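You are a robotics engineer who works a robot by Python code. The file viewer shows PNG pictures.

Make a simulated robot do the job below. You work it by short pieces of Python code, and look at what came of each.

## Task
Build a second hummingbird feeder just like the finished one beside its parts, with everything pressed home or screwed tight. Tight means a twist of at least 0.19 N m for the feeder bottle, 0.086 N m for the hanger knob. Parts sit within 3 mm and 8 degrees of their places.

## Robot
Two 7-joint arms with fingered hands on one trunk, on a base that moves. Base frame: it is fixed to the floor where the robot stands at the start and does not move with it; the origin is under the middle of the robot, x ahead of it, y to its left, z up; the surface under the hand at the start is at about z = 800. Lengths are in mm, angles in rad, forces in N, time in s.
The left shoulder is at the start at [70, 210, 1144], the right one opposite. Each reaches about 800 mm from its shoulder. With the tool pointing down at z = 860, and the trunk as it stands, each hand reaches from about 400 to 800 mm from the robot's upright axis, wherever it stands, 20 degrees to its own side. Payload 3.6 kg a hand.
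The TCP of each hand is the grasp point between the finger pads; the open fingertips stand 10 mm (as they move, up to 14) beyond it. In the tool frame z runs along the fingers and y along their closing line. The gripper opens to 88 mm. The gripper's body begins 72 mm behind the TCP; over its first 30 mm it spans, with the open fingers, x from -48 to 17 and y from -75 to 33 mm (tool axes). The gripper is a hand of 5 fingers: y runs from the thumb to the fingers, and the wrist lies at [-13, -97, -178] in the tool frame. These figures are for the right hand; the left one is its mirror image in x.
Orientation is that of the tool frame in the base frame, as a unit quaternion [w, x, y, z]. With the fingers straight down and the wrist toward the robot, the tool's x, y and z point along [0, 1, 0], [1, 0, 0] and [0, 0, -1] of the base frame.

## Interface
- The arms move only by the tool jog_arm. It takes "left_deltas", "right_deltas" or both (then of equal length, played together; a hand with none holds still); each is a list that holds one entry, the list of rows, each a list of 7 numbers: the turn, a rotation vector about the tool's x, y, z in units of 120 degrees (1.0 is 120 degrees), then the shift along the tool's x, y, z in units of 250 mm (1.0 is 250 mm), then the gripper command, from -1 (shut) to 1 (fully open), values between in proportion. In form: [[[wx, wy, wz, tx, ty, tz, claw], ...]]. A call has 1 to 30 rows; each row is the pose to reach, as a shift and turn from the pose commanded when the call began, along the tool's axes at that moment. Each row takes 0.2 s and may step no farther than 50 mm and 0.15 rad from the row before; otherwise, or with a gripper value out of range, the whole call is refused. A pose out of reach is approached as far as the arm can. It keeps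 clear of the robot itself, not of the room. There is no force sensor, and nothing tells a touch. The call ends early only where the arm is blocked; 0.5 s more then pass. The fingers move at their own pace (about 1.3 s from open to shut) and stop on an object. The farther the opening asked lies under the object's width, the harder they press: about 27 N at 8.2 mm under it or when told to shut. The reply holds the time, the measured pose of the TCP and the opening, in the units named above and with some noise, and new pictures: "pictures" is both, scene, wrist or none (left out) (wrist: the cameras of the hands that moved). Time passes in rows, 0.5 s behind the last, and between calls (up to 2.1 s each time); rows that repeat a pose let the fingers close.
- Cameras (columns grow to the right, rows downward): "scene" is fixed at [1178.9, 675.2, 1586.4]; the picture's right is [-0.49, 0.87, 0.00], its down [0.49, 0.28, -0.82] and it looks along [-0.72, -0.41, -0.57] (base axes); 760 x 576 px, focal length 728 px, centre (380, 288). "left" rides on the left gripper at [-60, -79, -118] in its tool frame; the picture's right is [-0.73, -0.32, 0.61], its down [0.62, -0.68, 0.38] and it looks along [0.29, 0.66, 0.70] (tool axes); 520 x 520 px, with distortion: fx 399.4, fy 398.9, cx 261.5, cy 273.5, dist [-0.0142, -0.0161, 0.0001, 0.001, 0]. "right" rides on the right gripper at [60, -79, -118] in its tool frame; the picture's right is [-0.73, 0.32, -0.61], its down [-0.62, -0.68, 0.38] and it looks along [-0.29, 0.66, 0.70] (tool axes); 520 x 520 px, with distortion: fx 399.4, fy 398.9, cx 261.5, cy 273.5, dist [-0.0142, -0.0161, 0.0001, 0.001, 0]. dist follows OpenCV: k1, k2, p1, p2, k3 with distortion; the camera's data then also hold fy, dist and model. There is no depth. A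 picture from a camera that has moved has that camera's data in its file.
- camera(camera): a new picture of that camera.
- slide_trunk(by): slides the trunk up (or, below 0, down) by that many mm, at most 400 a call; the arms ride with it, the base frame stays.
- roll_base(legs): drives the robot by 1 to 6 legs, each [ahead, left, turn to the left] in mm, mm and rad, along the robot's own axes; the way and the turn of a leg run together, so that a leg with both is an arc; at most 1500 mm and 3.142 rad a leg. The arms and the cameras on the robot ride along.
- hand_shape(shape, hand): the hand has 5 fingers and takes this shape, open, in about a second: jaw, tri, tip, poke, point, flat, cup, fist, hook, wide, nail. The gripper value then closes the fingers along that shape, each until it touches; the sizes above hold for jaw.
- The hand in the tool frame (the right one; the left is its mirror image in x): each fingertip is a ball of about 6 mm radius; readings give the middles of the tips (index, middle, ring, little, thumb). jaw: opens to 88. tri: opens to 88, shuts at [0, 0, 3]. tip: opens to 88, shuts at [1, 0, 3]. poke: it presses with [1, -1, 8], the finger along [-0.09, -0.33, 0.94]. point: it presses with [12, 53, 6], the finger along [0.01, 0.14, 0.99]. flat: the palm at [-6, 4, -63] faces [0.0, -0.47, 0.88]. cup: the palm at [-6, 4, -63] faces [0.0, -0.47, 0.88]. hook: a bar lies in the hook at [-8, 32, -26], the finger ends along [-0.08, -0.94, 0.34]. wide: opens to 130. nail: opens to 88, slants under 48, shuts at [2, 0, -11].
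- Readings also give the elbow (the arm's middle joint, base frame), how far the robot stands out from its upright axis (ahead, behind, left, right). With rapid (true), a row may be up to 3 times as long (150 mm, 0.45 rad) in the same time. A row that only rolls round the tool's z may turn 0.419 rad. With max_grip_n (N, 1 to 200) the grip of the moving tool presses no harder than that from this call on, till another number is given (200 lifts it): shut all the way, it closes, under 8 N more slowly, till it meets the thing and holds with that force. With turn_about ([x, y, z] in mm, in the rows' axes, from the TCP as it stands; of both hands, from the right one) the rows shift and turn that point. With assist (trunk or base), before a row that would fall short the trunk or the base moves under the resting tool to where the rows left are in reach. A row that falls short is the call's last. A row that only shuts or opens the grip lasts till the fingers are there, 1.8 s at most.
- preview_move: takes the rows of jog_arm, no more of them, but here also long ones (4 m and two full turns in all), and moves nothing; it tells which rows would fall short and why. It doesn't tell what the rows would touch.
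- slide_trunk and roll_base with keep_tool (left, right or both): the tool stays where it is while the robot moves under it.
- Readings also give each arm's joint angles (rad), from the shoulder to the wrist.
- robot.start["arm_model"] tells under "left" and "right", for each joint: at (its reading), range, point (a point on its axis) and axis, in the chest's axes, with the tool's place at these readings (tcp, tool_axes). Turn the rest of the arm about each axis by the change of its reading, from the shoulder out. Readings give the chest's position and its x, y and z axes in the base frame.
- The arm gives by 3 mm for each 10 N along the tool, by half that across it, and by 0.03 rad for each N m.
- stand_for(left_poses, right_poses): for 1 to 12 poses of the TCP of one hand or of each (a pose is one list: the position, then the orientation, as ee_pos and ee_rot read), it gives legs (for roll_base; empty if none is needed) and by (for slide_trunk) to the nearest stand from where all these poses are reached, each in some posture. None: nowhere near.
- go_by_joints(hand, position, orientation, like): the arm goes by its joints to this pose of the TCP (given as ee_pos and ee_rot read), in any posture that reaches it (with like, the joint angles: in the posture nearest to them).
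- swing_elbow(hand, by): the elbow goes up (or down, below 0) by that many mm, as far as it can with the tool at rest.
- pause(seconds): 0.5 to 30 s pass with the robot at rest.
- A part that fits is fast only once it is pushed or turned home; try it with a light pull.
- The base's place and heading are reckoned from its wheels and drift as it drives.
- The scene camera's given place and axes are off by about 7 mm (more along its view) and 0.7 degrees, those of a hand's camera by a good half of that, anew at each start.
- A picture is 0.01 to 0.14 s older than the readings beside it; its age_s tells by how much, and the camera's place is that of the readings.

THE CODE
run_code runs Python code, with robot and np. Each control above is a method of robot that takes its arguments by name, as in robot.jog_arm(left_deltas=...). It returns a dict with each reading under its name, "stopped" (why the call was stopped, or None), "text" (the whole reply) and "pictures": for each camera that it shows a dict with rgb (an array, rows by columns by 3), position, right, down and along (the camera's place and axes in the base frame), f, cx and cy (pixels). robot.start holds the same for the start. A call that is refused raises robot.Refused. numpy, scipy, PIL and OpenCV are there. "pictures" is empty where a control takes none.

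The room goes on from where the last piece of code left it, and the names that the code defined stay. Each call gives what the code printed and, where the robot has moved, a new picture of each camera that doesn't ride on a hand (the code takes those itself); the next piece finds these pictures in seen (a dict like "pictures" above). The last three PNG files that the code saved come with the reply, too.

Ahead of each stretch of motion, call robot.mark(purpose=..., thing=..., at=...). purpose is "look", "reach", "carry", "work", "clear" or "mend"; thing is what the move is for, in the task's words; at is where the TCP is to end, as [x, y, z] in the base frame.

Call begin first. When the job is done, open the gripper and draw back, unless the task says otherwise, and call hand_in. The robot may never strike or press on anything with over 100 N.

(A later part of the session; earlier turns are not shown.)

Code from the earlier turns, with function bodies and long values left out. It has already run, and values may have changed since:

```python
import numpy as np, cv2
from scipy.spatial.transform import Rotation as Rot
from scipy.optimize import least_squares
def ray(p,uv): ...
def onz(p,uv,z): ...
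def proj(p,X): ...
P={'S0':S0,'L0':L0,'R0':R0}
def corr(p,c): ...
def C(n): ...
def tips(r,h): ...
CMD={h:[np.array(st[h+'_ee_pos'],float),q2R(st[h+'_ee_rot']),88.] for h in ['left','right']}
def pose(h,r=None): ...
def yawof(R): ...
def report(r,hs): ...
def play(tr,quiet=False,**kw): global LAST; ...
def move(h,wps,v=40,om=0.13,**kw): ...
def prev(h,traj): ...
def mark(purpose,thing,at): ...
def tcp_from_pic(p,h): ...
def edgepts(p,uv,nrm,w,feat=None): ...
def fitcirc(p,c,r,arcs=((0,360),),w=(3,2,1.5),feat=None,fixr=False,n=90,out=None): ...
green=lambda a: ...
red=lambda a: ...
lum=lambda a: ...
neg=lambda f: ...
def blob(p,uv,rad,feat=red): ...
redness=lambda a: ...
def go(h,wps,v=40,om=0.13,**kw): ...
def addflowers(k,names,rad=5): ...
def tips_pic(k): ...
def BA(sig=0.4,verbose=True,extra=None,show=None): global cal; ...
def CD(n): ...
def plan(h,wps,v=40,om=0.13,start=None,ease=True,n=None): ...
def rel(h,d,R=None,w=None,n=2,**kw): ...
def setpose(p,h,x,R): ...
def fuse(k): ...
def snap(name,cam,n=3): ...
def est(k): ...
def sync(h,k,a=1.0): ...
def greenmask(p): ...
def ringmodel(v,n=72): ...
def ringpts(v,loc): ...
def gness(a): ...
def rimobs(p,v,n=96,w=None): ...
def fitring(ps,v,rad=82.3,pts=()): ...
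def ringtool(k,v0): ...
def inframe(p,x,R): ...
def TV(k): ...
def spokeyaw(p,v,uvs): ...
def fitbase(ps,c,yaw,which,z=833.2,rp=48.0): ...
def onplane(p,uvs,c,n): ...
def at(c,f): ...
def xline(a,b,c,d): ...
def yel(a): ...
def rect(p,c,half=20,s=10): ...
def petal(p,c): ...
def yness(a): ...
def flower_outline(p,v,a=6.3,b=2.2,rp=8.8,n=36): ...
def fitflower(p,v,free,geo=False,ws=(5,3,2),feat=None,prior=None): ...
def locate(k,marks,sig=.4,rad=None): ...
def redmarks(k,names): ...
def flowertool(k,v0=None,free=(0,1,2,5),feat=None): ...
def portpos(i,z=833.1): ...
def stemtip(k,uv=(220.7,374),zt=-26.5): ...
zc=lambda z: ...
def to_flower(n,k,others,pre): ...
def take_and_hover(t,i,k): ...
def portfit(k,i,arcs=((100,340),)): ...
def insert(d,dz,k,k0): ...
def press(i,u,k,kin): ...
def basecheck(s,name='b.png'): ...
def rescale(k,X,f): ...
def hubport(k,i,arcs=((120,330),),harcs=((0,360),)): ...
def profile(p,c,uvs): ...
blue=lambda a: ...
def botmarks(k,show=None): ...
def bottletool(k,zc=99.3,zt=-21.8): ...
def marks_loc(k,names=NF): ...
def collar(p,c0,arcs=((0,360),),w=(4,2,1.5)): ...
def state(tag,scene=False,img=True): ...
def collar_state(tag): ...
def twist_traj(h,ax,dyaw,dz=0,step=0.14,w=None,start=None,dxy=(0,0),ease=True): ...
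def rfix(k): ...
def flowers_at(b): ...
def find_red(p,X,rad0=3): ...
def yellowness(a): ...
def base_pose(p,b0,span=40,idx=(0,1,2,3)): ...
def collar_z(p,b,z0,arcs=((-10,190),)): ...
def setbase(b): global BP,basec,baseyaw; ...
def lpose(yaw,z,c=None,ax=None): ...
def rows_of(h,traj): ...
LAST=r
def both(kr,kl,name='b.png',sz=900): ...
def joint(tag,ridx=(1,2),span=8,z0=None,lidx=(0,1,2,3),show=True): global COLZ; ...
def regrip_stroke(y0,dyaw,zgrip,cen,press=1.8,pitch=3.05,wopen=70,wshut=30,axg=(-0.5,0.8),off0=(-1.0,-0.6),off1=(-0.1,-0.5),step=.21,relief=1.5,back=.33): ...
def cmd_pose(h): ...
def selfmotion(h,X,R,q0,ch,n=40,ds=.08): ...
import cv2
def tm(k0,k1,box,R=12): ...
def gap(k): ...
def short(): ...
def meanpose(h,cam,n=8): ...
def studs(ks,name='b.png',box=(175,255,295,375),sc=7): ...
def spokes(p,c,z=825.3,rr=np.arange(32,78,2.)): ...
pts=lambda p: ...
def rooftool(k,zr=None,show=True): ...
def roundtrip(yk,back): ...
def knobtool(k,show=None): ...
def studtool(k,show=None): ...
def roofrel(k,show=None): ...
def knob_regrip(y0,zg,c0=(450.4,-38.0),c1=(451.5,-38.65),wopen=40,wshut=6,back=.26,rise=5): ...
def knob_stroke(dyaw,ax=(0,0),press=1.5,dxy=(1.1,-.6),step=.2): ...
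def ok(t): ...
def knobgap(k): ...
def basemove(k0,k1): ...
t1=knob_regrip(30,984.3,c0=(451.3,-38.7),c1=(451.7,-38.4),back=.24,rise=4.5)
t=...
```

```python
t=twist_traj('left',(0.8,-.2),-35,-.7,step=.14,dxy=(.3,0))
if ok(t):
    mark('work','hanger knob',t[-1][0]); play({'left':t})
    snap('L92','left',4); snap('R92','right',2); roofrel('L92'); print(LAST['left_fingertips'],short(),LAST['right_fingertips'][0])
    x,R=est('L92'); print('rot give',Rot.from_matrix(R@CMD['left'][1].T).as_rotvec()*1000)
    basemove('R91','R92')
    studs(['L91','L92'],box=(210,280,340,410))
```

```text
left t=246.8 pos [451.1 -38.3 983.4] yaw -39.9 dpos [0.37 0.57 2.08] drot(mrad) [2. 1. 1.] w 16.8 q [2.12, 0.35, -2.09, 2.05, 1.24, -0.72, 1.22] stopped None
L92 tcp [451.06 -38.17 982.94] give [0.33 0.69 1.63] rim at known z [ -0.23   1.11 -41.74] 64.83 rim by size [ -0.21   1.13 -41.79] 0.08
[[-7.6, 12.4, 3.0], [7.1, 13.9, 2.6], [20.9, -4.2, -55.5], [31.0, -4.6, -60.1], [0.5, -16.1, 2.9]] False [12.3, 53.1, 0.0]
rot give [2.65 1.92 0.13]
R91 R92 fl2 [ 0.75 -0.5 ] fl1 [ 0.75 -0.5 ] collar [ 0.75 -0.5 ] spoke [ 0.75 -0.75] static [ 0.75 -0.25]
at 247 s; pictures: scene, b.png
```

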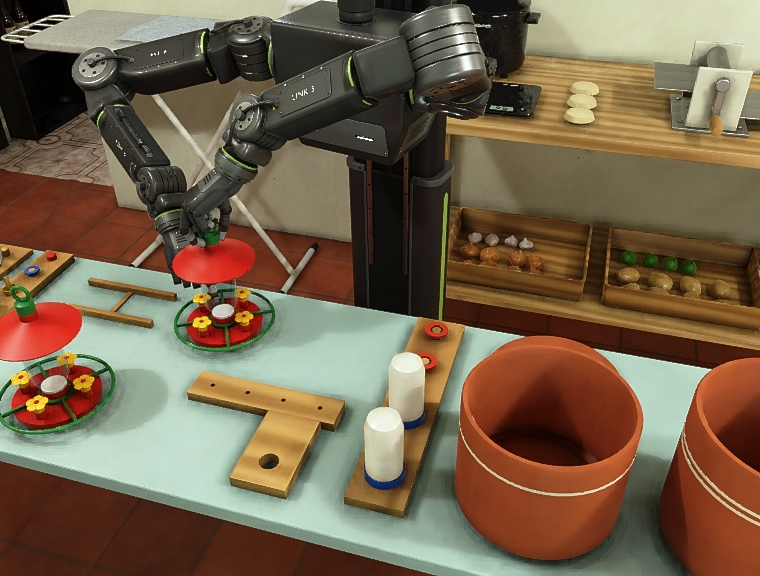

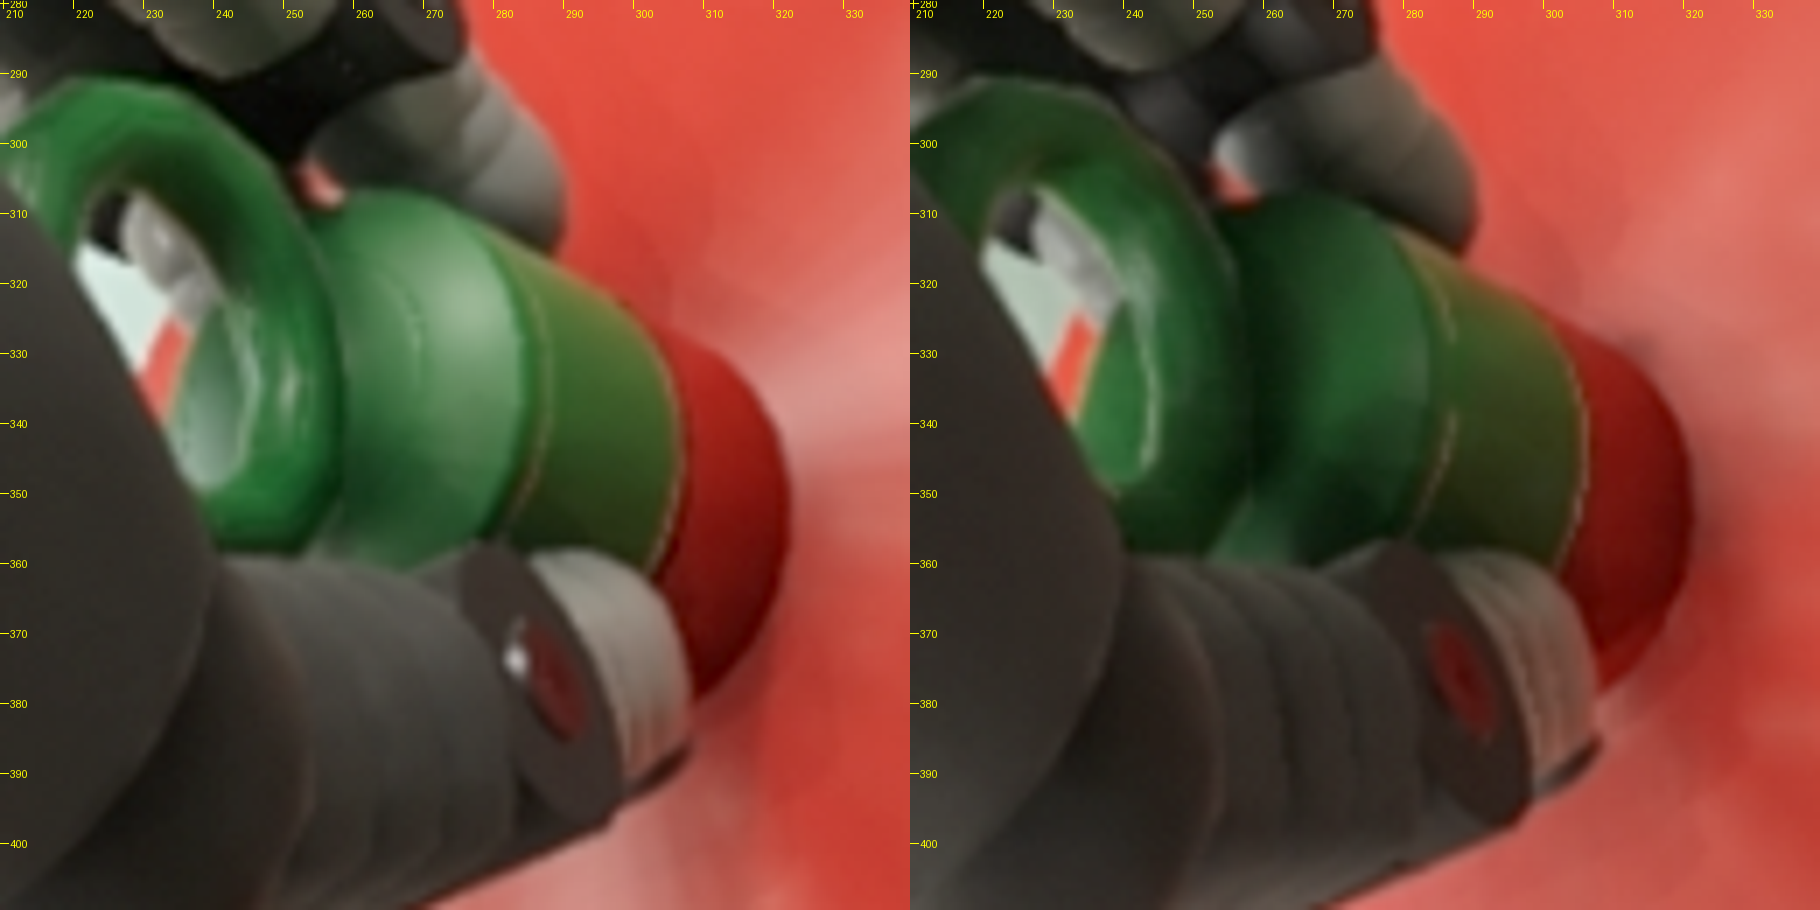

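```python
t=twist_traj('left',(0.9,-.2),-40,-.4,step=.14,dxy=(.3,-.1))
if ok(t):
    mark('work','hanger knob',t[-1][0]); play({'left':t})
    snap('L93','left',4); snap('R93','right',2); roofrel('L93'); print(LAST['left_fingertips'],short(),LAST['right_fingertips'][0])
    x,R=est('L93'); print('rot give',Rot.from_matrix(R@CMD['left'][1].T).as_rotvec()*1000)
    basemove('R92','R93')
    studs(['L92','L93'],box=(210,280,340,410))
```

```text
left t=248.6 pos [451.6 -38.4 982.9] yaw -79.8 dpos [1.   0.1  1.98] drot(mrad) [ 2. -4.  4.] w 16.7 q [1.92, 0.47, -1.94, 1.86, 1.9, -0.66, -0.14] stopped None
L93 tcp [451.92 -37.77 982.99] give [1.32 0.73 2.07] rim at known z [  0.16   0.68 -41.78] 64.98 rim by size [ -0.01   0.56 -41.45] 0.18
[[-7.7, 13.3, 3.4], [7.1, 13.9, 2.6], [21.1, -2.8, -54.2], [31.0, -4.6, -60.1], [-0.6, -16.0, 1.3]] False [10.8, 53.1, -0.2]
rot give [ 2.52 -2.3   2.96]
R92 R93 fl2 [0. 0.] fl1 [-0.25  0.  ] collar [-0.25  0.  ] spoke [0.5 0. ] static [0.  0.5]
at 249 s; pictures: scene, b.png
```

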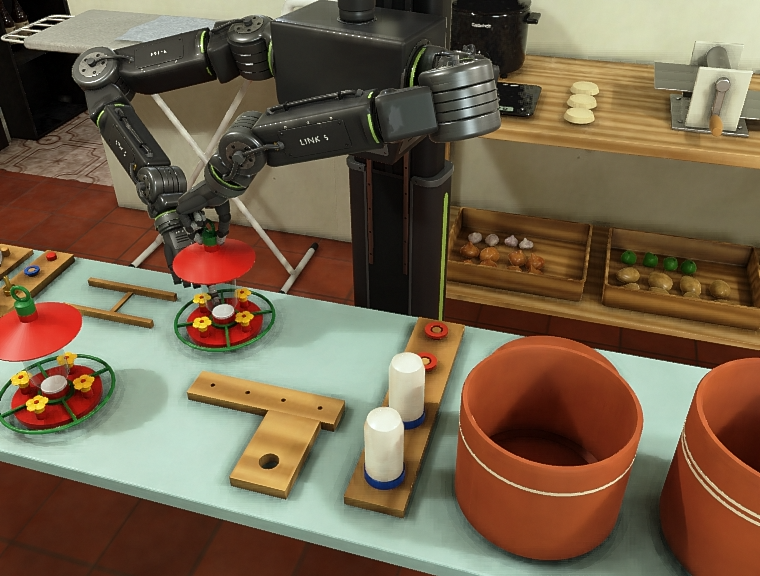

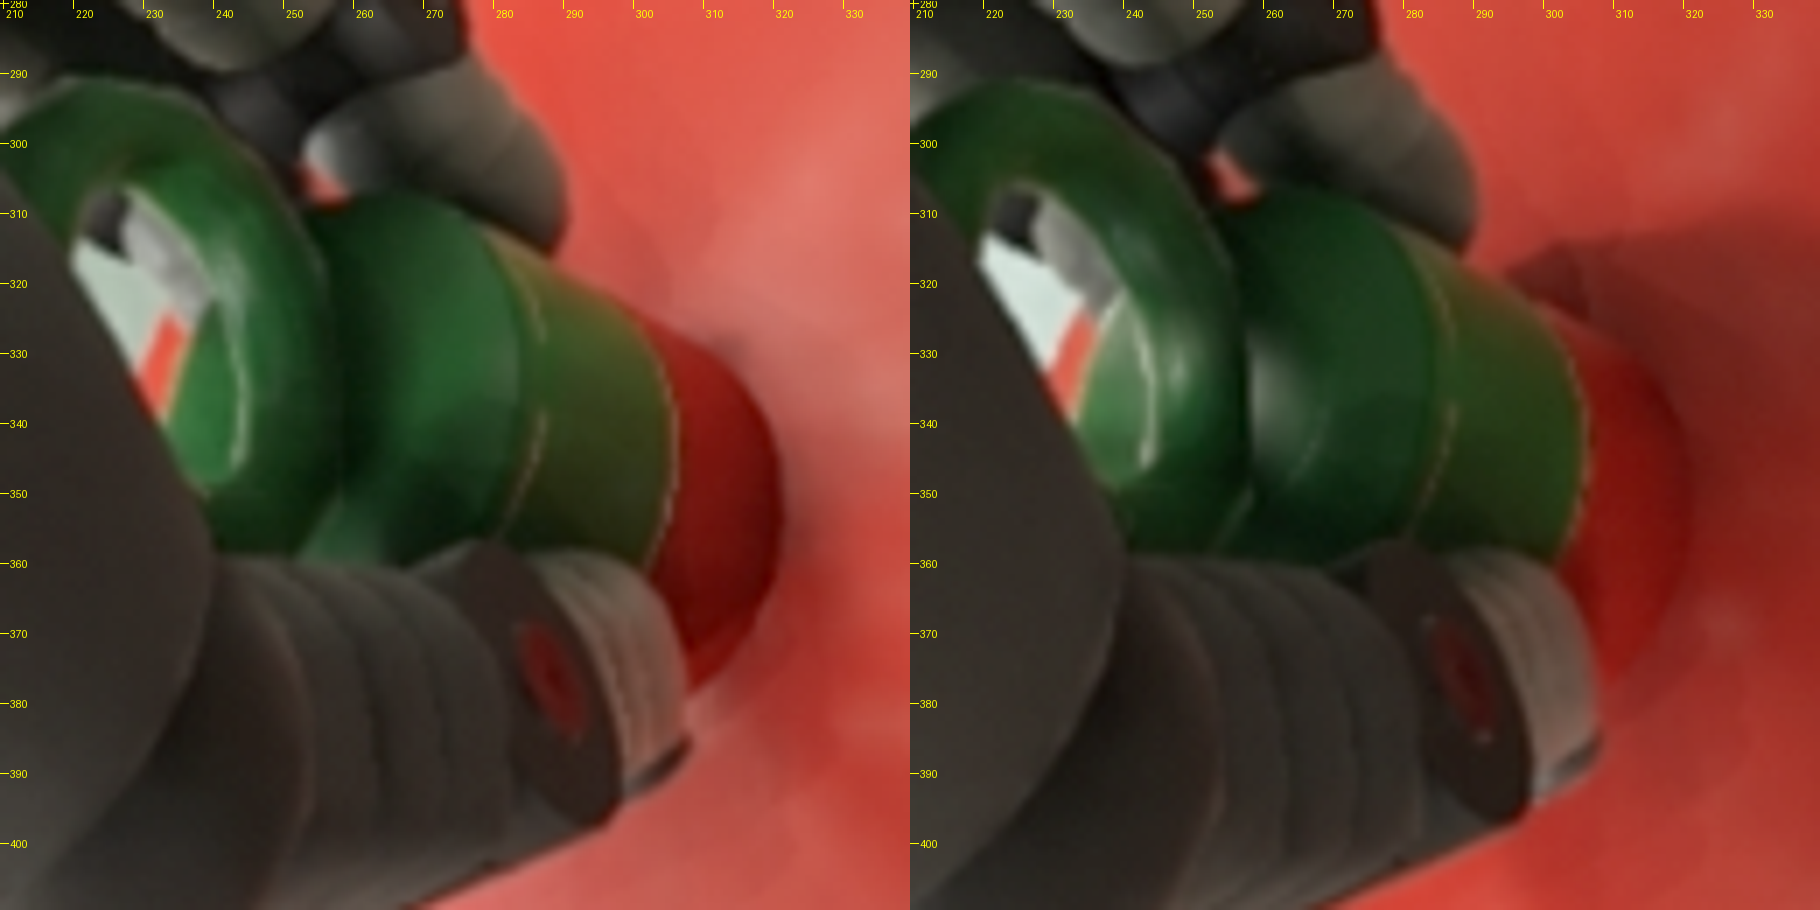

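```python
t=twist_traj('left',(0.7,-.1),-45,-.4,step=.14,dxy=(.2,-.2))
if ok(t):
    mark('work','hanger knob',t[-1][0]); play({'left':t})
    snap('L94','left',4); snap('R94','right',2); roofrel('L94'); print(LAST['left_fingertips'],short(),LAST['right_fingertips'][0])
    x,R=est('L94'); print('rot give',Rot.from_matrix(R@CMD['left'][1].T).as_rotvec()*1000)
    basemove('R93','R94')
    studs(['L93','L94'],box=(210,280,340,410))
```

```text
left t=250.5 pos [450.  -38.7 982.1] yaw -125.2 dpos [-0.84 -0.54  1.58] drot(mrad) [-7. -2. -3.] w 16.6 q [1.66, 0.35, -1.66, 1.5, 2.25, -1.22, -1.16] stopped None
L94 tcp [449.96 -38.13 981.68] give [-0.88  0.03  1.16] rim at known z [ -0.44   1.44 -40.48] 64.67 rim by size [ -0.2    1.61 -40.94] 0.12
[[-7.8, 12.0, 2.8], [7.1, 13.6, 3.5], [21.1, -2.8, -54.2], [31.0, -4.6, -60.1], [0.5, -16.5, 2.3]] False [11.6, 52.1, -0.2]
rot give [-6.19 -2.67 -3.21]
R93 R94 fl2 [1.25 1.  ] fl1 [1.5 1.5] collar [1.5  1.75] spoke [-0.25  0.  ] static [ 0.   -0.25]
at 251 s; pictures: scene, b.png
```

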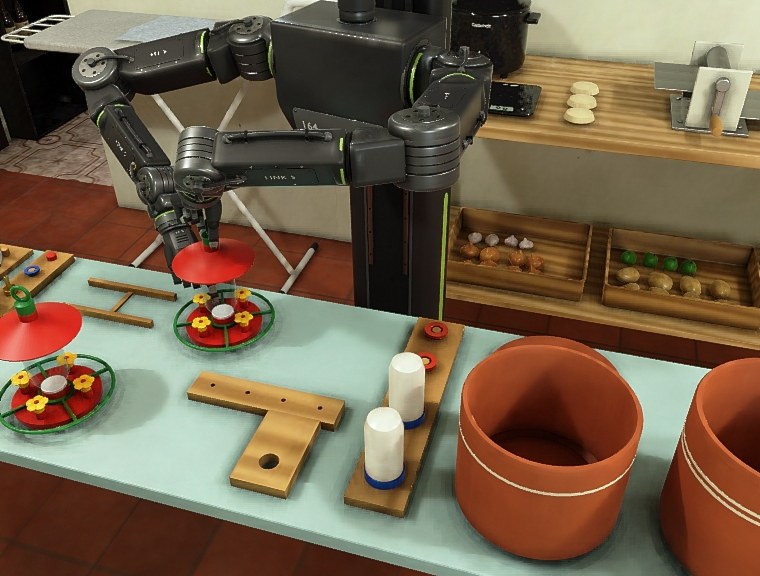

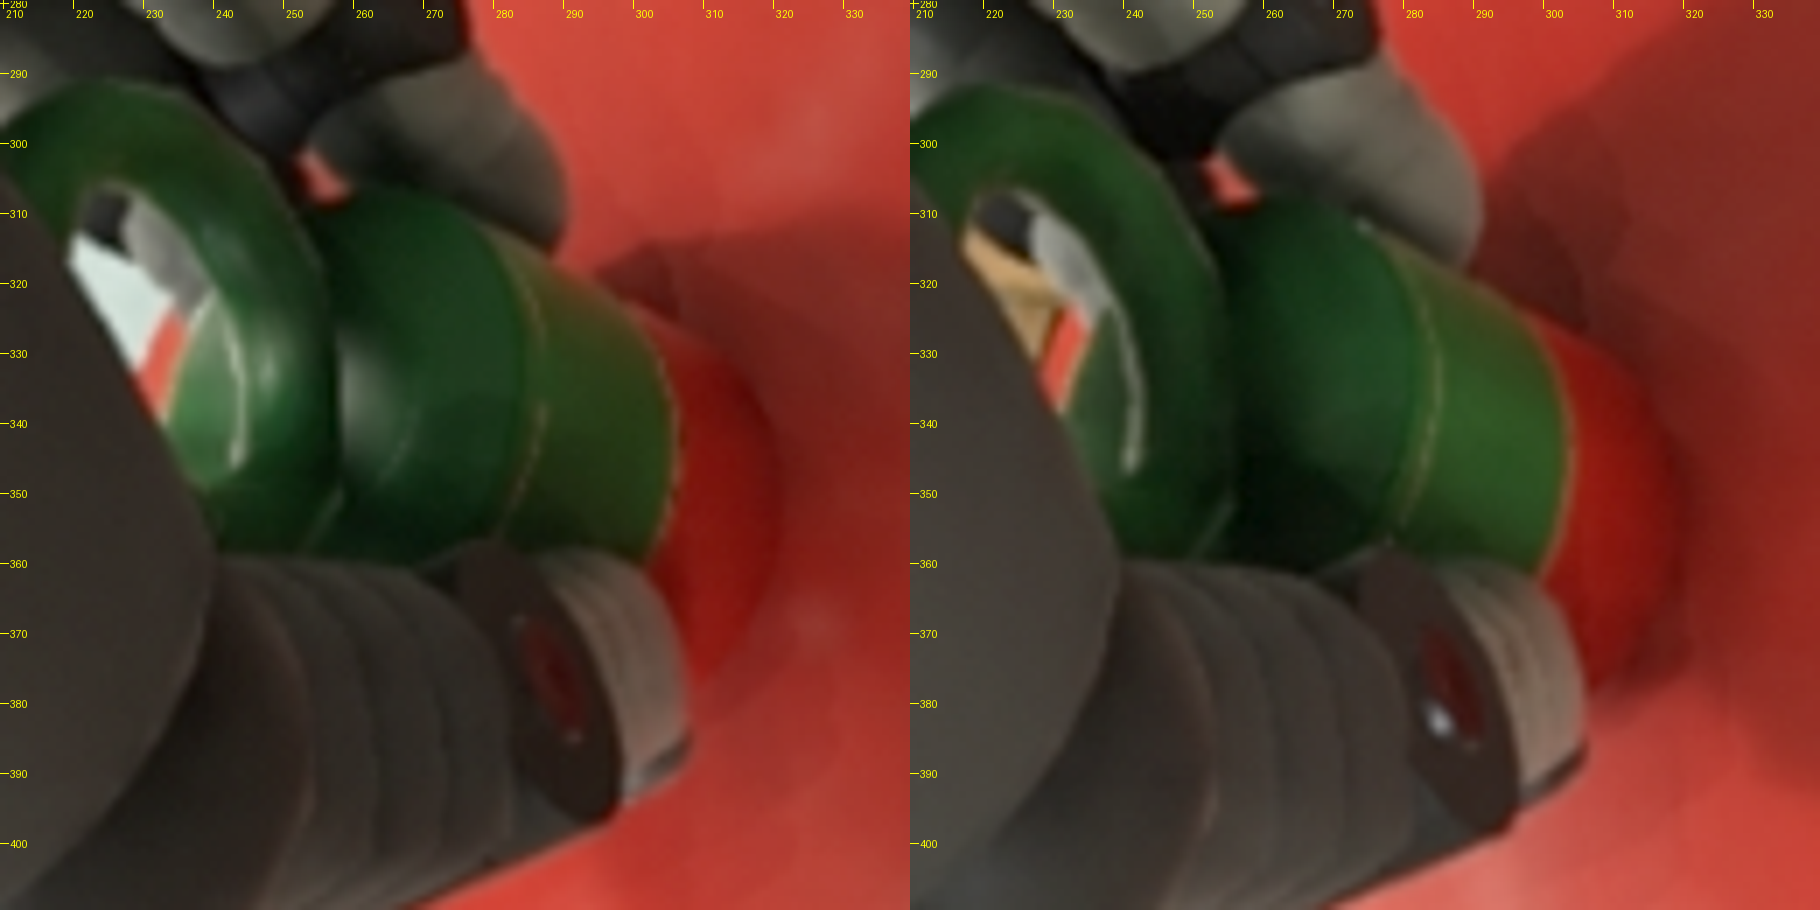

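```python
def eyefit(k,v0):
    """eye ring in the tool frame: centre (y,x,up), azimuth; from the edge of its green outline"""
    p=TV(k); G=gness(p['rgb'].astype(float)); G=(G>np.percentile(G[290:350,215:290],60)*.45).astype(float)
    from scipy.ndimage import gaussian_filter; G=gaussian_filter(G,.7)
    yy,xx=np.mgrid[282:336,214:256]; m=(xx-214)>(yy-305)*.6+2; m&=(yy-282)<( 256-xx)*1.3+18; m&=~((xx>232)&(yy>318)&((xx-232)*1.2>(335-yy)))
    uv=np.c_[xx[m],yy[m]].astype(float); D=ray(p,uv); D/=np.linalg.norm(D,axis=1)[:,None]; obs=G[m.nonzero()[0]+282,m.nonzero()[1]+214]; o=np.array(p['position']); t=np.linspace(0,2*np.pi,72,endpoint=False)
    def f(v):
        a=np.radians(v[2]); X=np.array([v[0],v[1],v0[3]])+9.6*(np.cos(t)[:,None]*[np.cos(a),np.sin(a),0]+np.sin(t)[:,None]*[0,0,1])-o
        d=np.sqrt(np.maximum((X**2).sum(1)[None]-(D@X.T)**2,0)).min(1); return 1/(1+np.exp((d-2.6)/.2))-obs
    s=least_squares(f,v0[:3]); return np.round(s.x,2),round(float(np.sqrt((s.fun**2).mean())),2)
for k in ['L90','L91','L92','L93','L94']: print(k,eyefit(k,[0,1,-10,20.5]))
t=twist_traj('left',(1.2,-.1),-16,-.4,step=.1,dxy=(.4,-.2))
if ok(t):
    mark('work','hanger knob',t[-1][0]); play({'left':t})
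    snap('L95','left',4); snap('R95','right',2); roofrel('L95'); print(LAST['left_fingertips'],short(),LAST['right_fingertips'][0])
    x,R=est('L95'); print('rot give',Rot.from_matrix(R@CMD['left'][1].T).as_rotvec()*1000)
    basemove('R94','R95'); print(eyefit('L95',[0,1,-10,20.5]))
    studs(['L94','L95'],box=(210,280,340,410))
```

```text
L90 (array([  1.61,  -0.18, -19.84]), 0.1)
L91 (array([  1.72,   0.57, -23.23]), 0.1)
L92 (array([  1.7 ,   1.05, -18.  ]), 0.09)
L93 (array([  1.86,   1.06, -18.24]), 0.07)
L94 (array([  2.18,   1.45, -16.2 ]), 0.07)
left t=251.8 pos [450.9 -37.8 980.4] yaw -140.7 dpos [-0.55  0.3   0.28] drot(mrad) [-3. -1.  6.] w 17.0 q [1.71, 0.25, -1.74, 1.36, 2.38, -1.37, -1.47] stopped None
L95 tcp [451.05 -37.55 981.1 ] give [-0.4   0.55  0.98] rim at known z [ -0.72   1.58 -39.9 ] 64.49 rim by size [ -0.27   1.92 -40.79] 0.09
[[-8.2, 11.9, 2.6], [8.3, 13.6, 2.9], [21.1, -2.8, -54.2], [31.0, -4.6, -60.1], [0.4, -15.9, 1.7]] False [12.5, 51.7, 0.2]
rot give [-2.95 -0.74  5.9 ]
R94 R95 fl2 [1.5 1.5] fl1 [2.   2.75] collar [1.75 2.5 ] spoke [-0.75 -1.  ] static [-0.25  0.5 ]
(array([  2.36,   1.7 , -12.53]), 0.06)
at 252 s; pictures: scene, b.png
```

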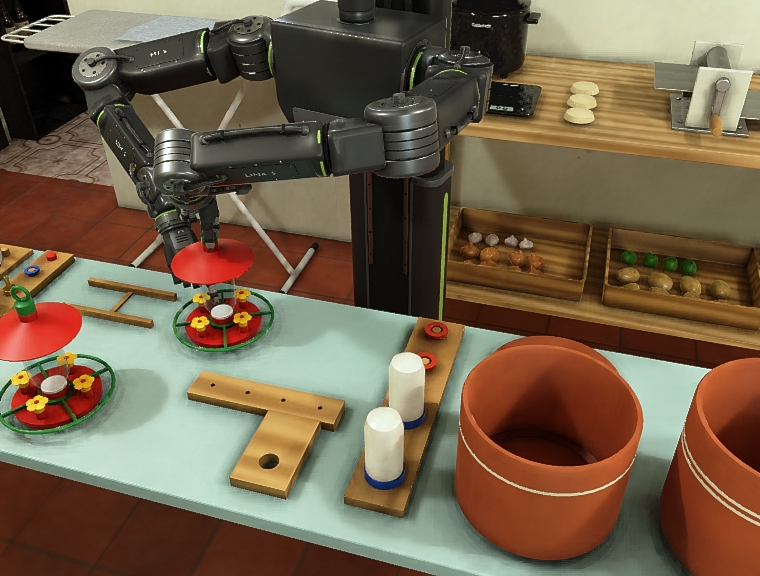

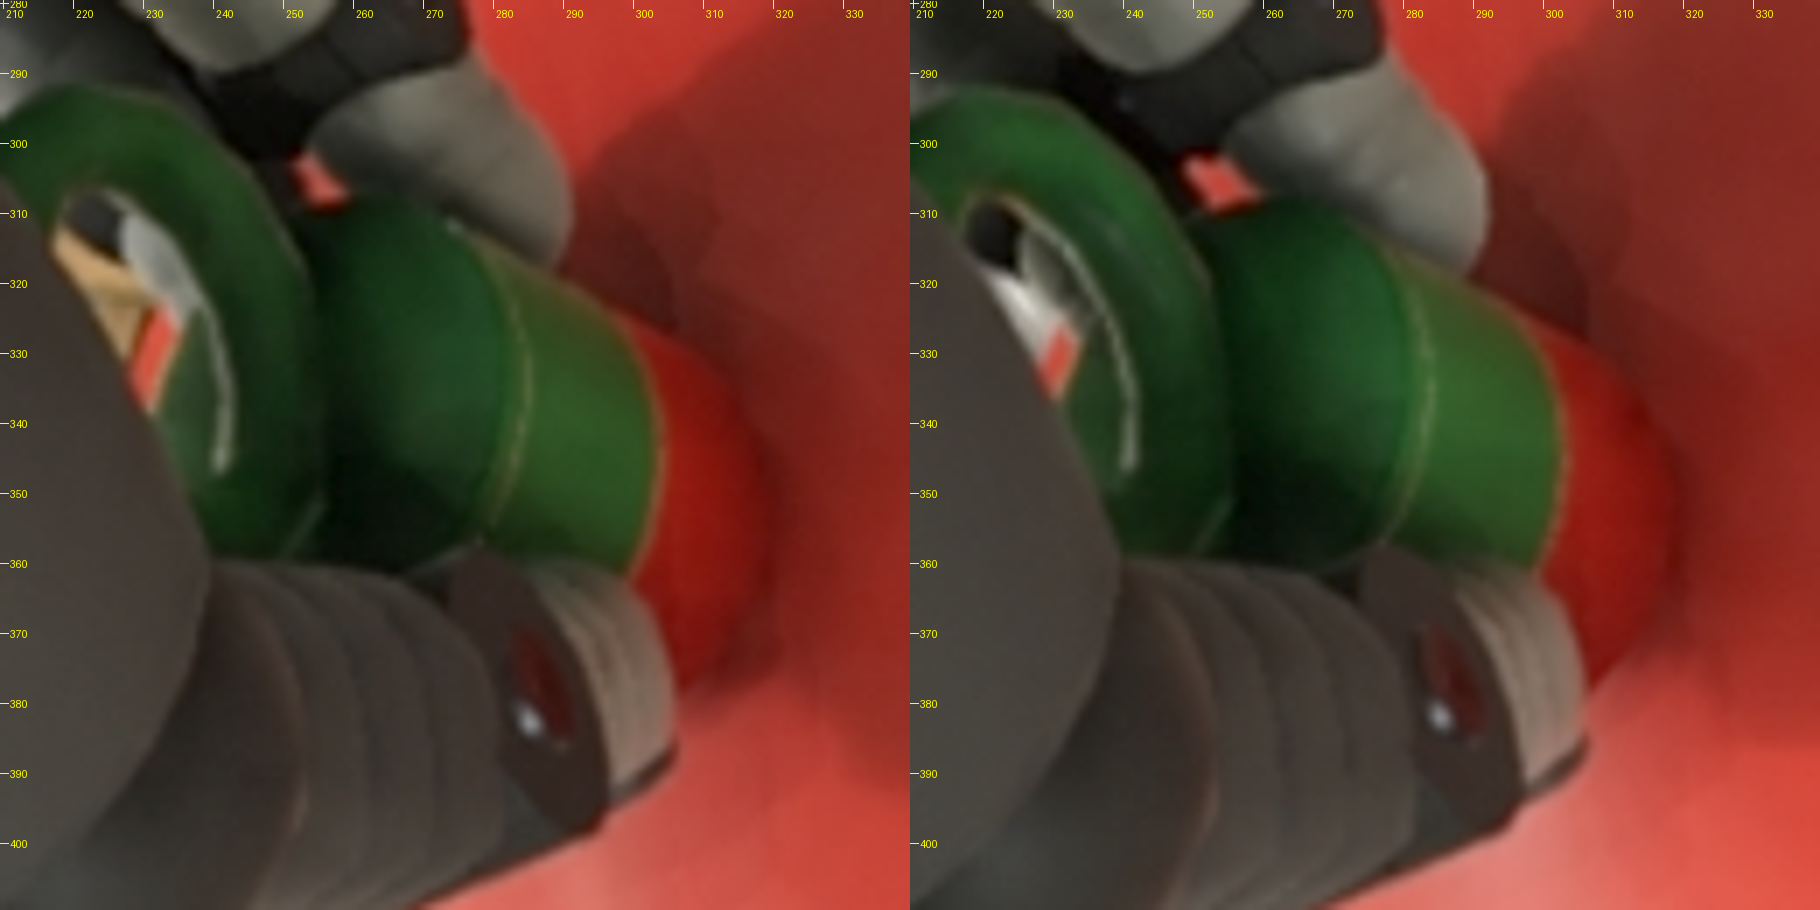

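```python
for d in (6,9,12,15,20):
    t=twist_traj('left',(1.5,-.1),-d,-1.5,step=.06); print(d,robot.preview_move(left_deltas=[rows_of('left',t)])['text'].split('\n')[0])
for k in ['R84','R90','R93','R94','R95']:
    x,R=est(k); print(k,x-CMD['right'][0],np.round(Rot.from_matrix(R@CMD['right'][1].T).as_rotvec()*1000,1),P[k]['rd']['right_fingertips'][0])
basemove('R93','R95')
```

```text
6 every row is in reach
9 every row is in reach
12 every row is in reach
15 every row is in reach
20 every row is in reach
R84 [-2.42 -0.2   2.64] [16.1 -5.1  1.9] [11.8, 53.0, 0.4]
R90 [-2.51  0.1   2.35] [15.8 -4.9  4.1] [10.8, 52.2, 0.2]
R93 [-2.7   0.08  2.46] [15.3 -5.1  2.5] [10.8, 53.1, -0.2]
R94 [-2.47  0.27  2.38] [15.3 -4.8  2.4] [11.6, 52.1, -0.2]
R95 [-2.55  0.05  2.61] [15.6 -5.   2.4] [12.5, 51.7, 0.2]
R93 R95 fl2 [2.75 2.25] fl1 [3.75 4.25] collar [3.25 4.25] spoke [-1. -1.] static [-0.25  0.25]
at 252 s; pictures: scene
```

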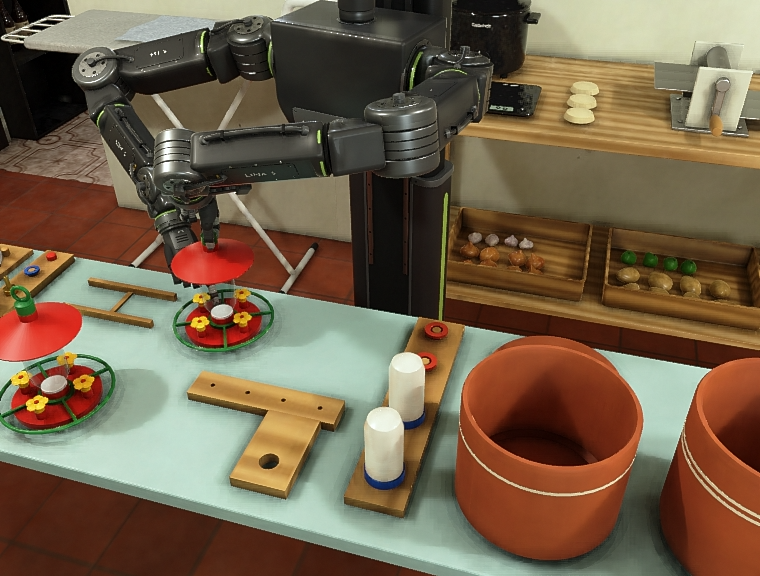

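```python
x0,R0,w0=CMD['left']; st=(x0+[0,0,-2.4],R0,w0)
trL=[st]+twist_traj('left',(1.7,-.1),-14,-.1,step=.065,start=st)
xr,Rr,wr=CMD['right']; trR=[(xr+[0,0,-1.6],Rr,wr)]
if ok(trL):
    mark('work','hanger knob',trL[-1][0]); play({'left':trL,'right':trR},max_grip_n=16)
    snap('L96','left',4); snap('R96','right',2); roofrel('L96'); print(LAST['left_fingertips'],short(),LAST['right_fingertips'][0])
    x,R=est('L96'); print('rot give',Rot.from_matrix(R@CMD['left'][1].T).as_rotvec()*1000)
    x,R=est('R96'); print('right',x-CMD['right'][0],np.round(Rot.from_matrix(R@CMD['right'][1].T).as_rotvec()*1000,1))
    basemove('R95','R96'); print(eyefit('L96',[2,1.7,-8,20.5]))
    studs(['L95','L96'],box=(200,280,330,410))
```

```text
left t=253.5 pos [451.6 -37.3 981.6] yaw -154.8 dpos [-0.19  0.56  3.98] drot(mrad) [-4.  0.  3.] w 16.7 q [1.92, 0.09, -2.1, 1.24, 2.73, -1.41, -1.89] stopped None
right t=253.5 pos [ 402.3 -129.2  815.4] yaw 56.2 dpos [-2.87  0.4   4.  ] drot(mrad) [17. -7.  3.] w 0.0 q [1.24, 1.14, -1.82, 2.2, 0.8, -0.44, 0.41] stopped None
L96 tcp [452.09 -37.63 981.3 ] give [0.3  0.22 3.68] rim at known z [ -0.28   1.92 -40.1 ] 64.93 rim by size [ -0.39   1.84 -39.89] 0.18
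[[-8.2, 11.9, 2.6], [7.2, 13.5, 1.9], [21.1, -2.8, -54.2], [31.0, -4.6, -60.1], [-0.5, -15.5, 2.6]] False [12.3, 52.7, 0.0]
rot give [-4.94 -0.73  3.52]
right [-2.29 -0.17  3.95] [17.8 -6.9  3.5]
R95 R96 fl2 [ 1.5  -0.25] fl1 [1.5  1.75] collar [2.   1.75] spoke [-0.5  -2.75] static [0. 1.]
(array([ 2.43,  2.86, -9.96]), 0.11)
at 254 s; pictures: scene, b.png
```

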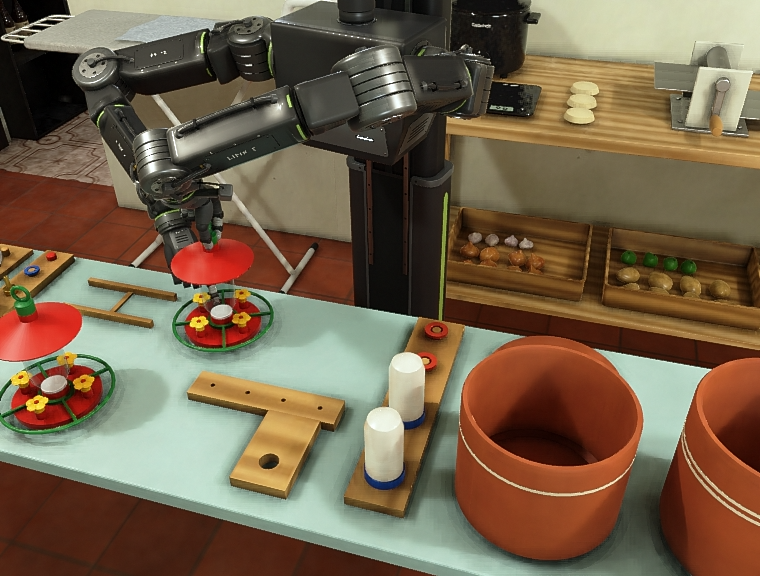

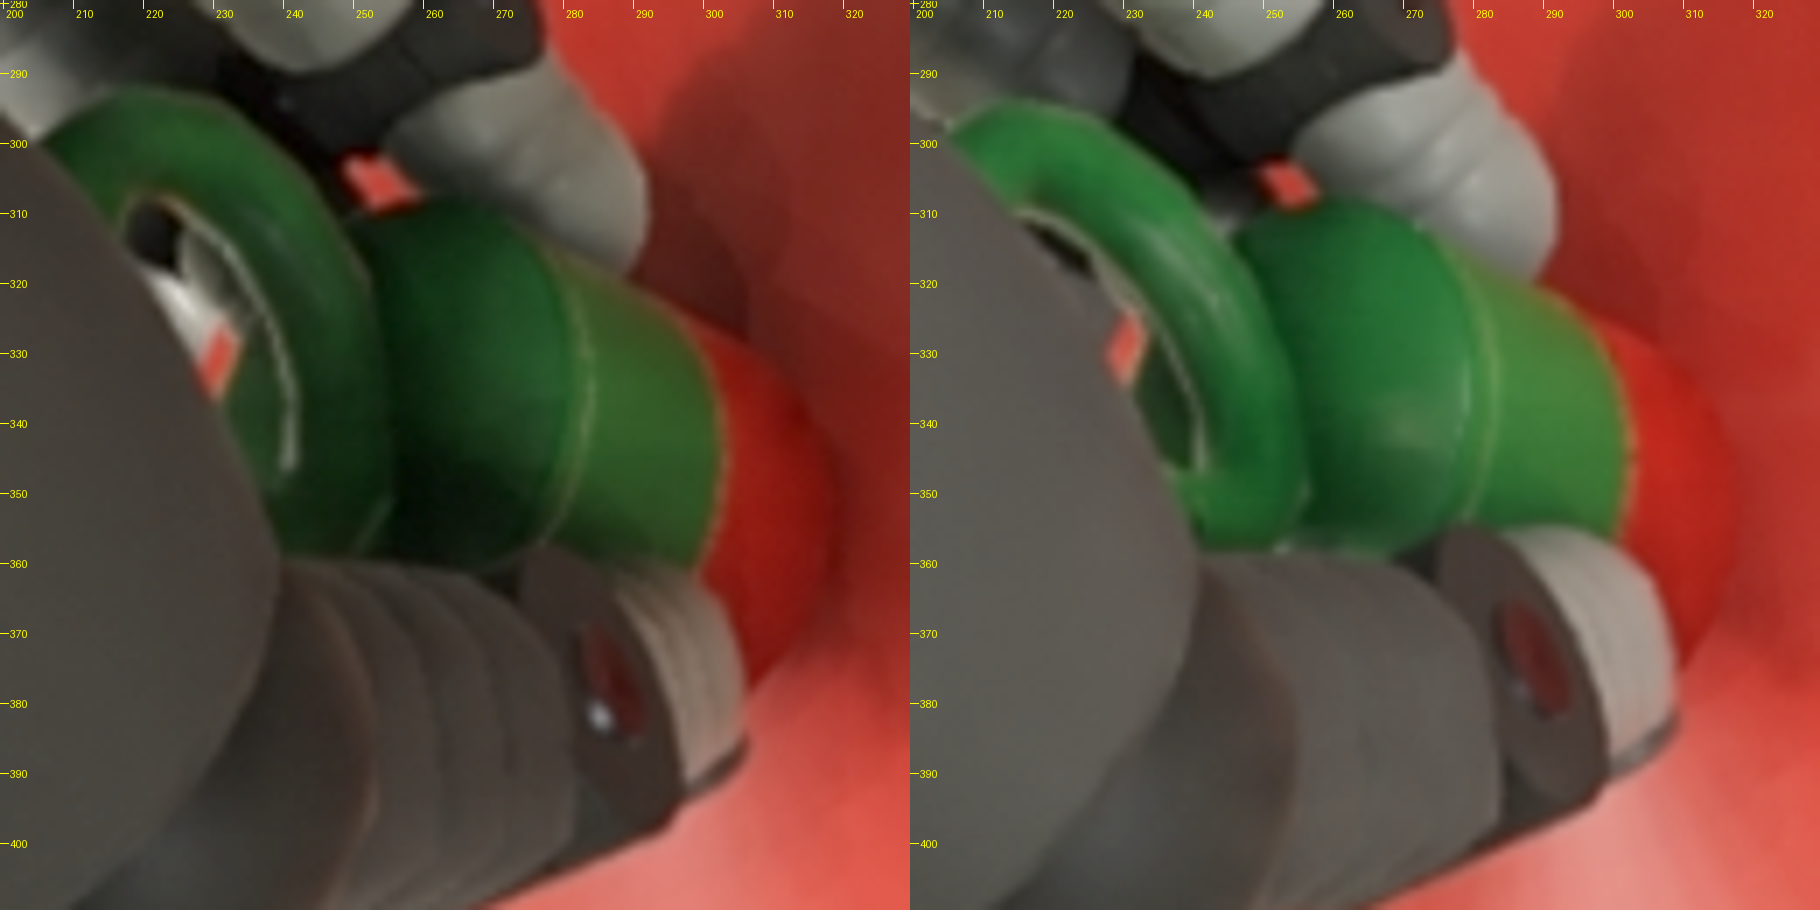

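```python
def eye2(k,a0,zc=None):
    p=TV(k); rgb=p['rgb'].astype(float); G=(rgb[...,1]-np.maximum(rgb[...,0],rgb[...,2]))/(rgb.max(-1)+8)
    az0=np.degrees(np.arctan2(p['position'][1],p['position'][0]))
    b=fitcirc(p,[0,1.5,-8.3],12.3,feat=lambda a:(a[...,0]-a[...,1])/(a.max(-1)+10),w=(5,3,2),arcs=((az0+10,az0+75),),fixr=True)[0]
    yy,xx=np.mgrid[282:330,205:254]; m=(xx-203)>(yy-296)*.75+3; m&=~((xx>229)&(yy>306)&((xx-229)*1.0>(326-yy)))
    uv=np.c_[xx[m],yy[m]].astype(float); D=ray(p,uv); D/=np.linalg.norm(D,axis=1)[:,None]; obs=np.clip(G[yy[m],xx[m]]/.3,0,1); o=np.array(p['position']); t=np.linspace(0,2*np.pi,90,endpoint=False)
    def f(v):
        a=np.radians(v[0]); X=b+[0,0,v[1]]+v[2]*(np.cos(t)[:,None]*[np.cos(a),np.sin(a),0]+np.sin(t)[:,None]*[0,0,1])-o
        d=np.sqrt(np.maximum((X**2).sum(1)[None]-(D@X.T)**2,0)).min(1); return 1/(1+np.exp((d-v[3])/.2))-obs
    if zc is None: s=least_squares(f,[a0,30,9.6,2.6]); v=s.x
    else: s=least_squares(lambda a:f([a[0],*zc]),[a0]); v=np.r_[s.x,zc]
    return np.round(b,2),np.round(v,2),round(float(np.sqrt((s.fun**2).mean())),2)
R_=[eye2(k,-15) for k in ['L90','L92','L93','L94','L95','L96']]
for r_ in R_: print(r_)
zc=np.median([r_[1][1:] for r_ in R_],0)
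for k in ['L90','L91','L92','L93','L94','L95','L96']: print(k,eye2(k,-15,zc))
```

```text
(array([-0.29,  1.12, -8.3 ]), array([-21.97,  27.72,  11.62,   3.14]), 0.16)
(array([-0.7 ,  1.13, -8.3 ]), array([-24.31,  30.36,  10.33,   2.73]), 0.15)
(array([ 0.41,  1.37, -8.3 ]), array([-21.13,  29.23,  10.39,   2.67]), 0.1)
(array([ 0.48,  2.48, -8.3 ]), array([-21.81,  29.04,  10.99,   2.56]), 0.06)
(array([ 0.52,  2.84, -8.3 ]), array([-24.43,  29.99,  10.45,   2.66]), 0.08)
(array([ 0.69,  2.94, -8.3 ]), array([-10.19,  29.04,  10.85,   3.18]), 0.09)
L90 (array([-0.29,  1.12, -8.3 ]), array([-29.97,  29.14,  10.65,   2.7 ]), 0.21)
L91 (array([ 0.24,  1.16, -8.3 ]), array([-27.63,  29.14,  10.65,   2.7 ]), 0.18)
L92 (array([-0.7 ,  1.13, -8.3 ]), array([-20.24,  29.14,  10.65,   2.7 ]), 0.18)
L93 (array([ 0.41,  1.37, -8.3 ]), array([-19.55,  29.14,  10.65,   2.7 ]), 0.11)
L94 (array([ 0.48,  2.48, -8.3 ]), array([-23.63,  29.14,  10.65,   2.7 ]), 0.09)
L95 (array([ 0.52,  2.84, -8.3 ]), array([-21.63,  29.14,  10.65,   2.7 ]), 0.1)
L96 (array([ 0.69,  2.94, -8.3 ]), array([-12.55,  29.14,  10.65,   2.7 ]), 0.17)
at 254 s; pictures: none, as the robot has not moved
```

```python
x0,R0,w0=CMD['left']
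mark('clear','hanger knob',x0+[0,0,3.2]); play({'left':[(x0+[0,0,3.2],R0,40),(x0+[0,0,3.2],R0,40)]})
snap('L97','left',4); snap('R97','right',2); both('L96','L97')
def camrot(k0,k1,mask):
    g=[cv2.cvtColor(np.clip(P[k]['rgb'],0,255).astype('uint8'),cv2.COLOR_RGB2GRAY) for k in (k0,k1)]
    f0=cv2.goodFeaturesToTrack(g[0],300,.01,6,mask=mask); f1,st,_=cv2.calcOpticalFlowPyrLK(g[0],g[1],f0,None,winSize=(15,15),maxLevel=2)
    f0=f0[st[:,0]==1,0]; f1=f1[st[:,0]==1,0]; p=C(k0); X=onz(p,f0,0.); d=ray(p,f0); d/=np.linalg.norm(d,axis=1)[:,None]
    dist=np.clip(np.linalg.norm(X-p['position'],axis=1),1000,3000); X=p['position']+d*dist[:,None]
    s=least_squares(lambda v:np.r_[(proj(corr(p,v),X)-f1).ravel(),v[3:]/5],np.zeros(6),loss='cauchy',f_scale=.2); return s.x,len(f0),np.median(np.abs(s.fun))
mask=np.zeros((520,520),'uint8'); mask[5:170,5:515]=255
print(camrot('L96','L97',mask))
basemove('R96','R97'); print(eye2('L97',-12,zc))
```

```text
left t=254.5 pos [452.8 -38.4 983.5] yaw -154.9 dpos [ 1.01 -0.54  2.68] drot(mrad) [0. 0. 1.] w 32.4 q [1.94, 0.07, -2.13, 1.23, 2.76, -1.4, -1.91] stopped None
(array([-2.03, -4.81,  0.77,  0.22,  0.94, -0.13]), 61, np.float64(0.3774042011333165))
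R96 R97 fl2 [-0.75  0.5 ] fl1 [-0.25  0.75] collar [-0.5   0.75] spoke [-1.   0.5] static [-0.75  0.  ]
(array([ 1.07,  2.89, -8.3 ]), array([-10.63,  29.14,  10.65,   2.7 ]), 0.11)
at 255 s; pictures: scene, b.png
```

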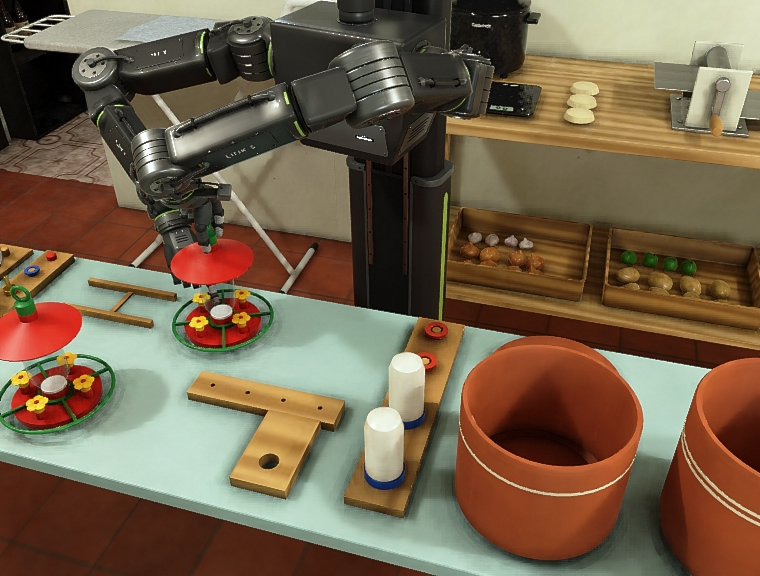

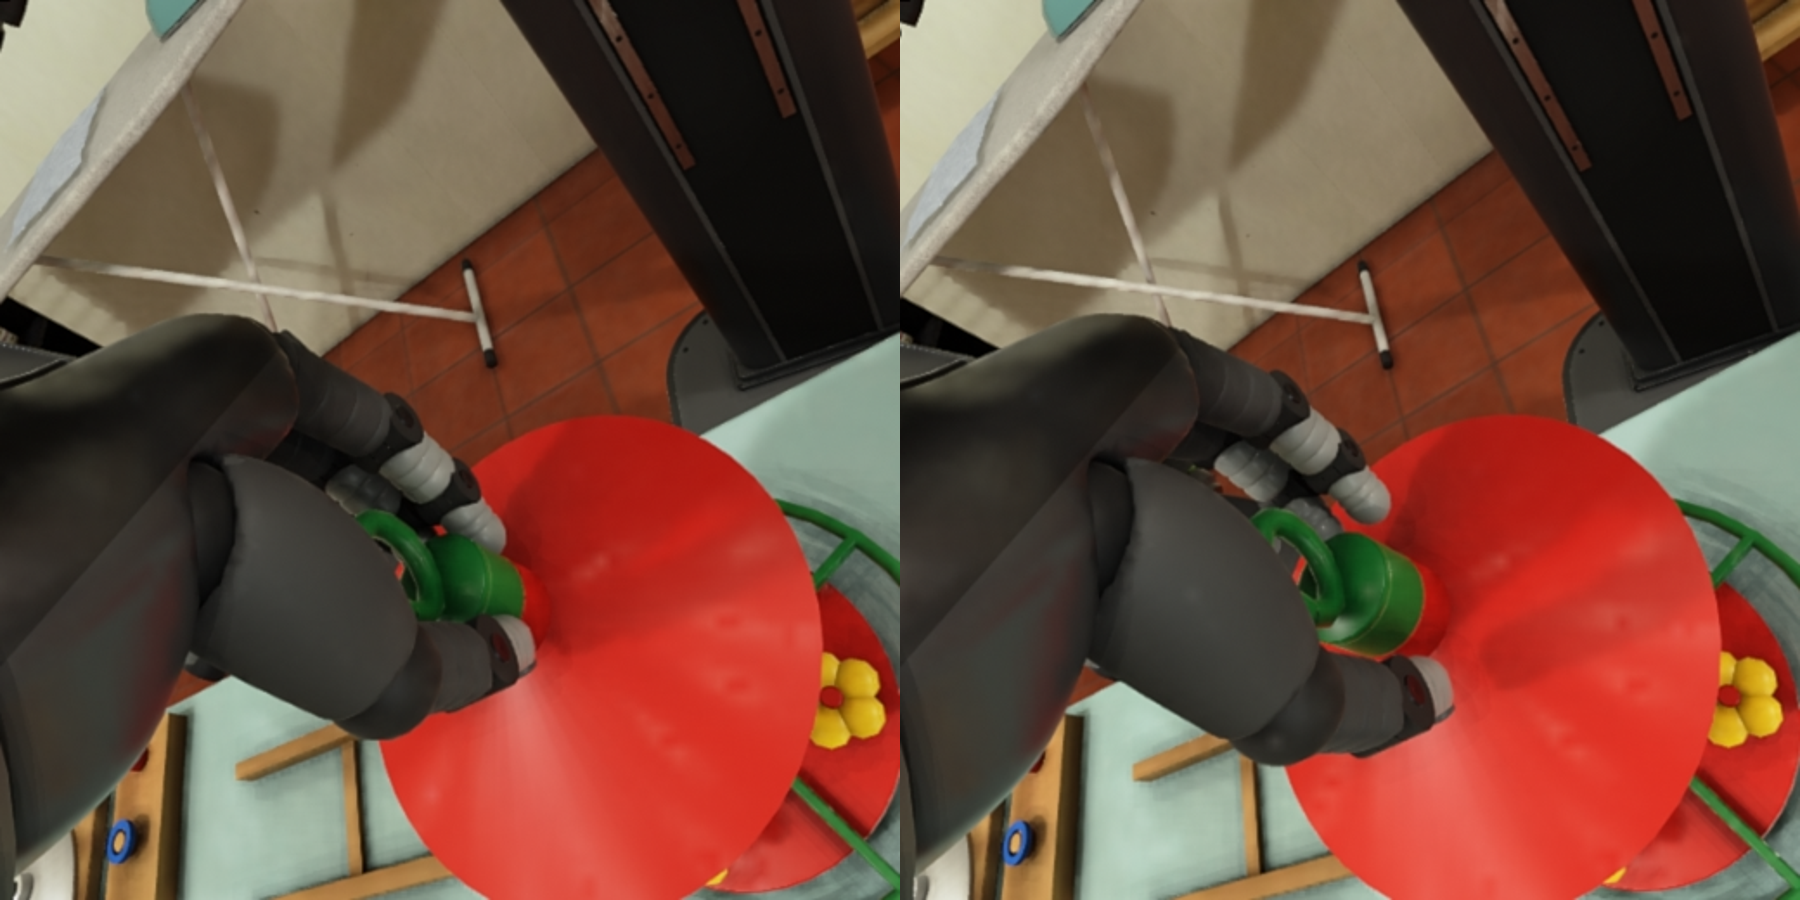

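```python
a,rim=roofrel('L97'); x,R=est('L97'); AXW=(x+R@np.array([rim[1],rim[0],-rim[2]]))[:2]; print('axis',AXW)
x0,R0,_=CMD['left']; c1=AXW-[0.4,0]; zg=983.9
st=(np.r_[c1,zg+3],R0,40)
tw=twist_traj('left',(0,0),-88-yawof(R0),0,step=.146,start=st); n=len(tw)
t1=[st]+[(np.r_[x[:2],zg+3*min(1,(n-1-i)/3)],R,40) for i,(x,R,w) in enumerate(tw)]
if ok(t1):
    mark('reach','hanger knob',t1[-1][0]); play({'left':t1})
    snap('L98','left',4); snap('R98','right',2); a,rim=roofrel('L98'); knobgap('L98'); print(short(),[l for l in LAST['text'].split('\n') if 'elbow' in l])
    basemove('R97','R98'); studs(['L97','L98'],box=(200,270,340,410),sc=6)
```

```text
L97 tcp [452.61 -38.13 983.26] give [ 0.82 -0.27  2.44] rim at known z [  1.07   2.83 -42.06] 65.71 rim by size [ -0.03   2.01 -39.93] 0.11
axis [453.5  -39.93]
left t=257.4 pos [452.8 -40.2 983.7] yaw -87.9 dpos [-0.3  -0.27 -0.2 ] drot(mrad) [2. 4. 1.] w 40.2 q [2.06, 0.38, -2.13, 1.79, 2.35, -0.57, -0.6] stopped None
L98 tcp [453.25 -39.44 984.51] give [0.15 0.48 0.61] rim at known z [  0.85   0.83 -43.31] 65.29 rim by size [  0.29   0.43 -42.21] 0.13
L98 knob bottom tool z 9.75 above rim 32.46 gap -1.14
False ['left_elbow: [339.7, 302.2, 1269.4]', 'right_elbow: [211.9, -478.3, 1092.1]']
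R97 R98 fl2 [0.5 0.5] fl1 [0.25 0.25] collar [0.25 0.25] spoke [0.5  0.75] static [0.25 0.25]
at 257 s; pictures: scene, b.png
```

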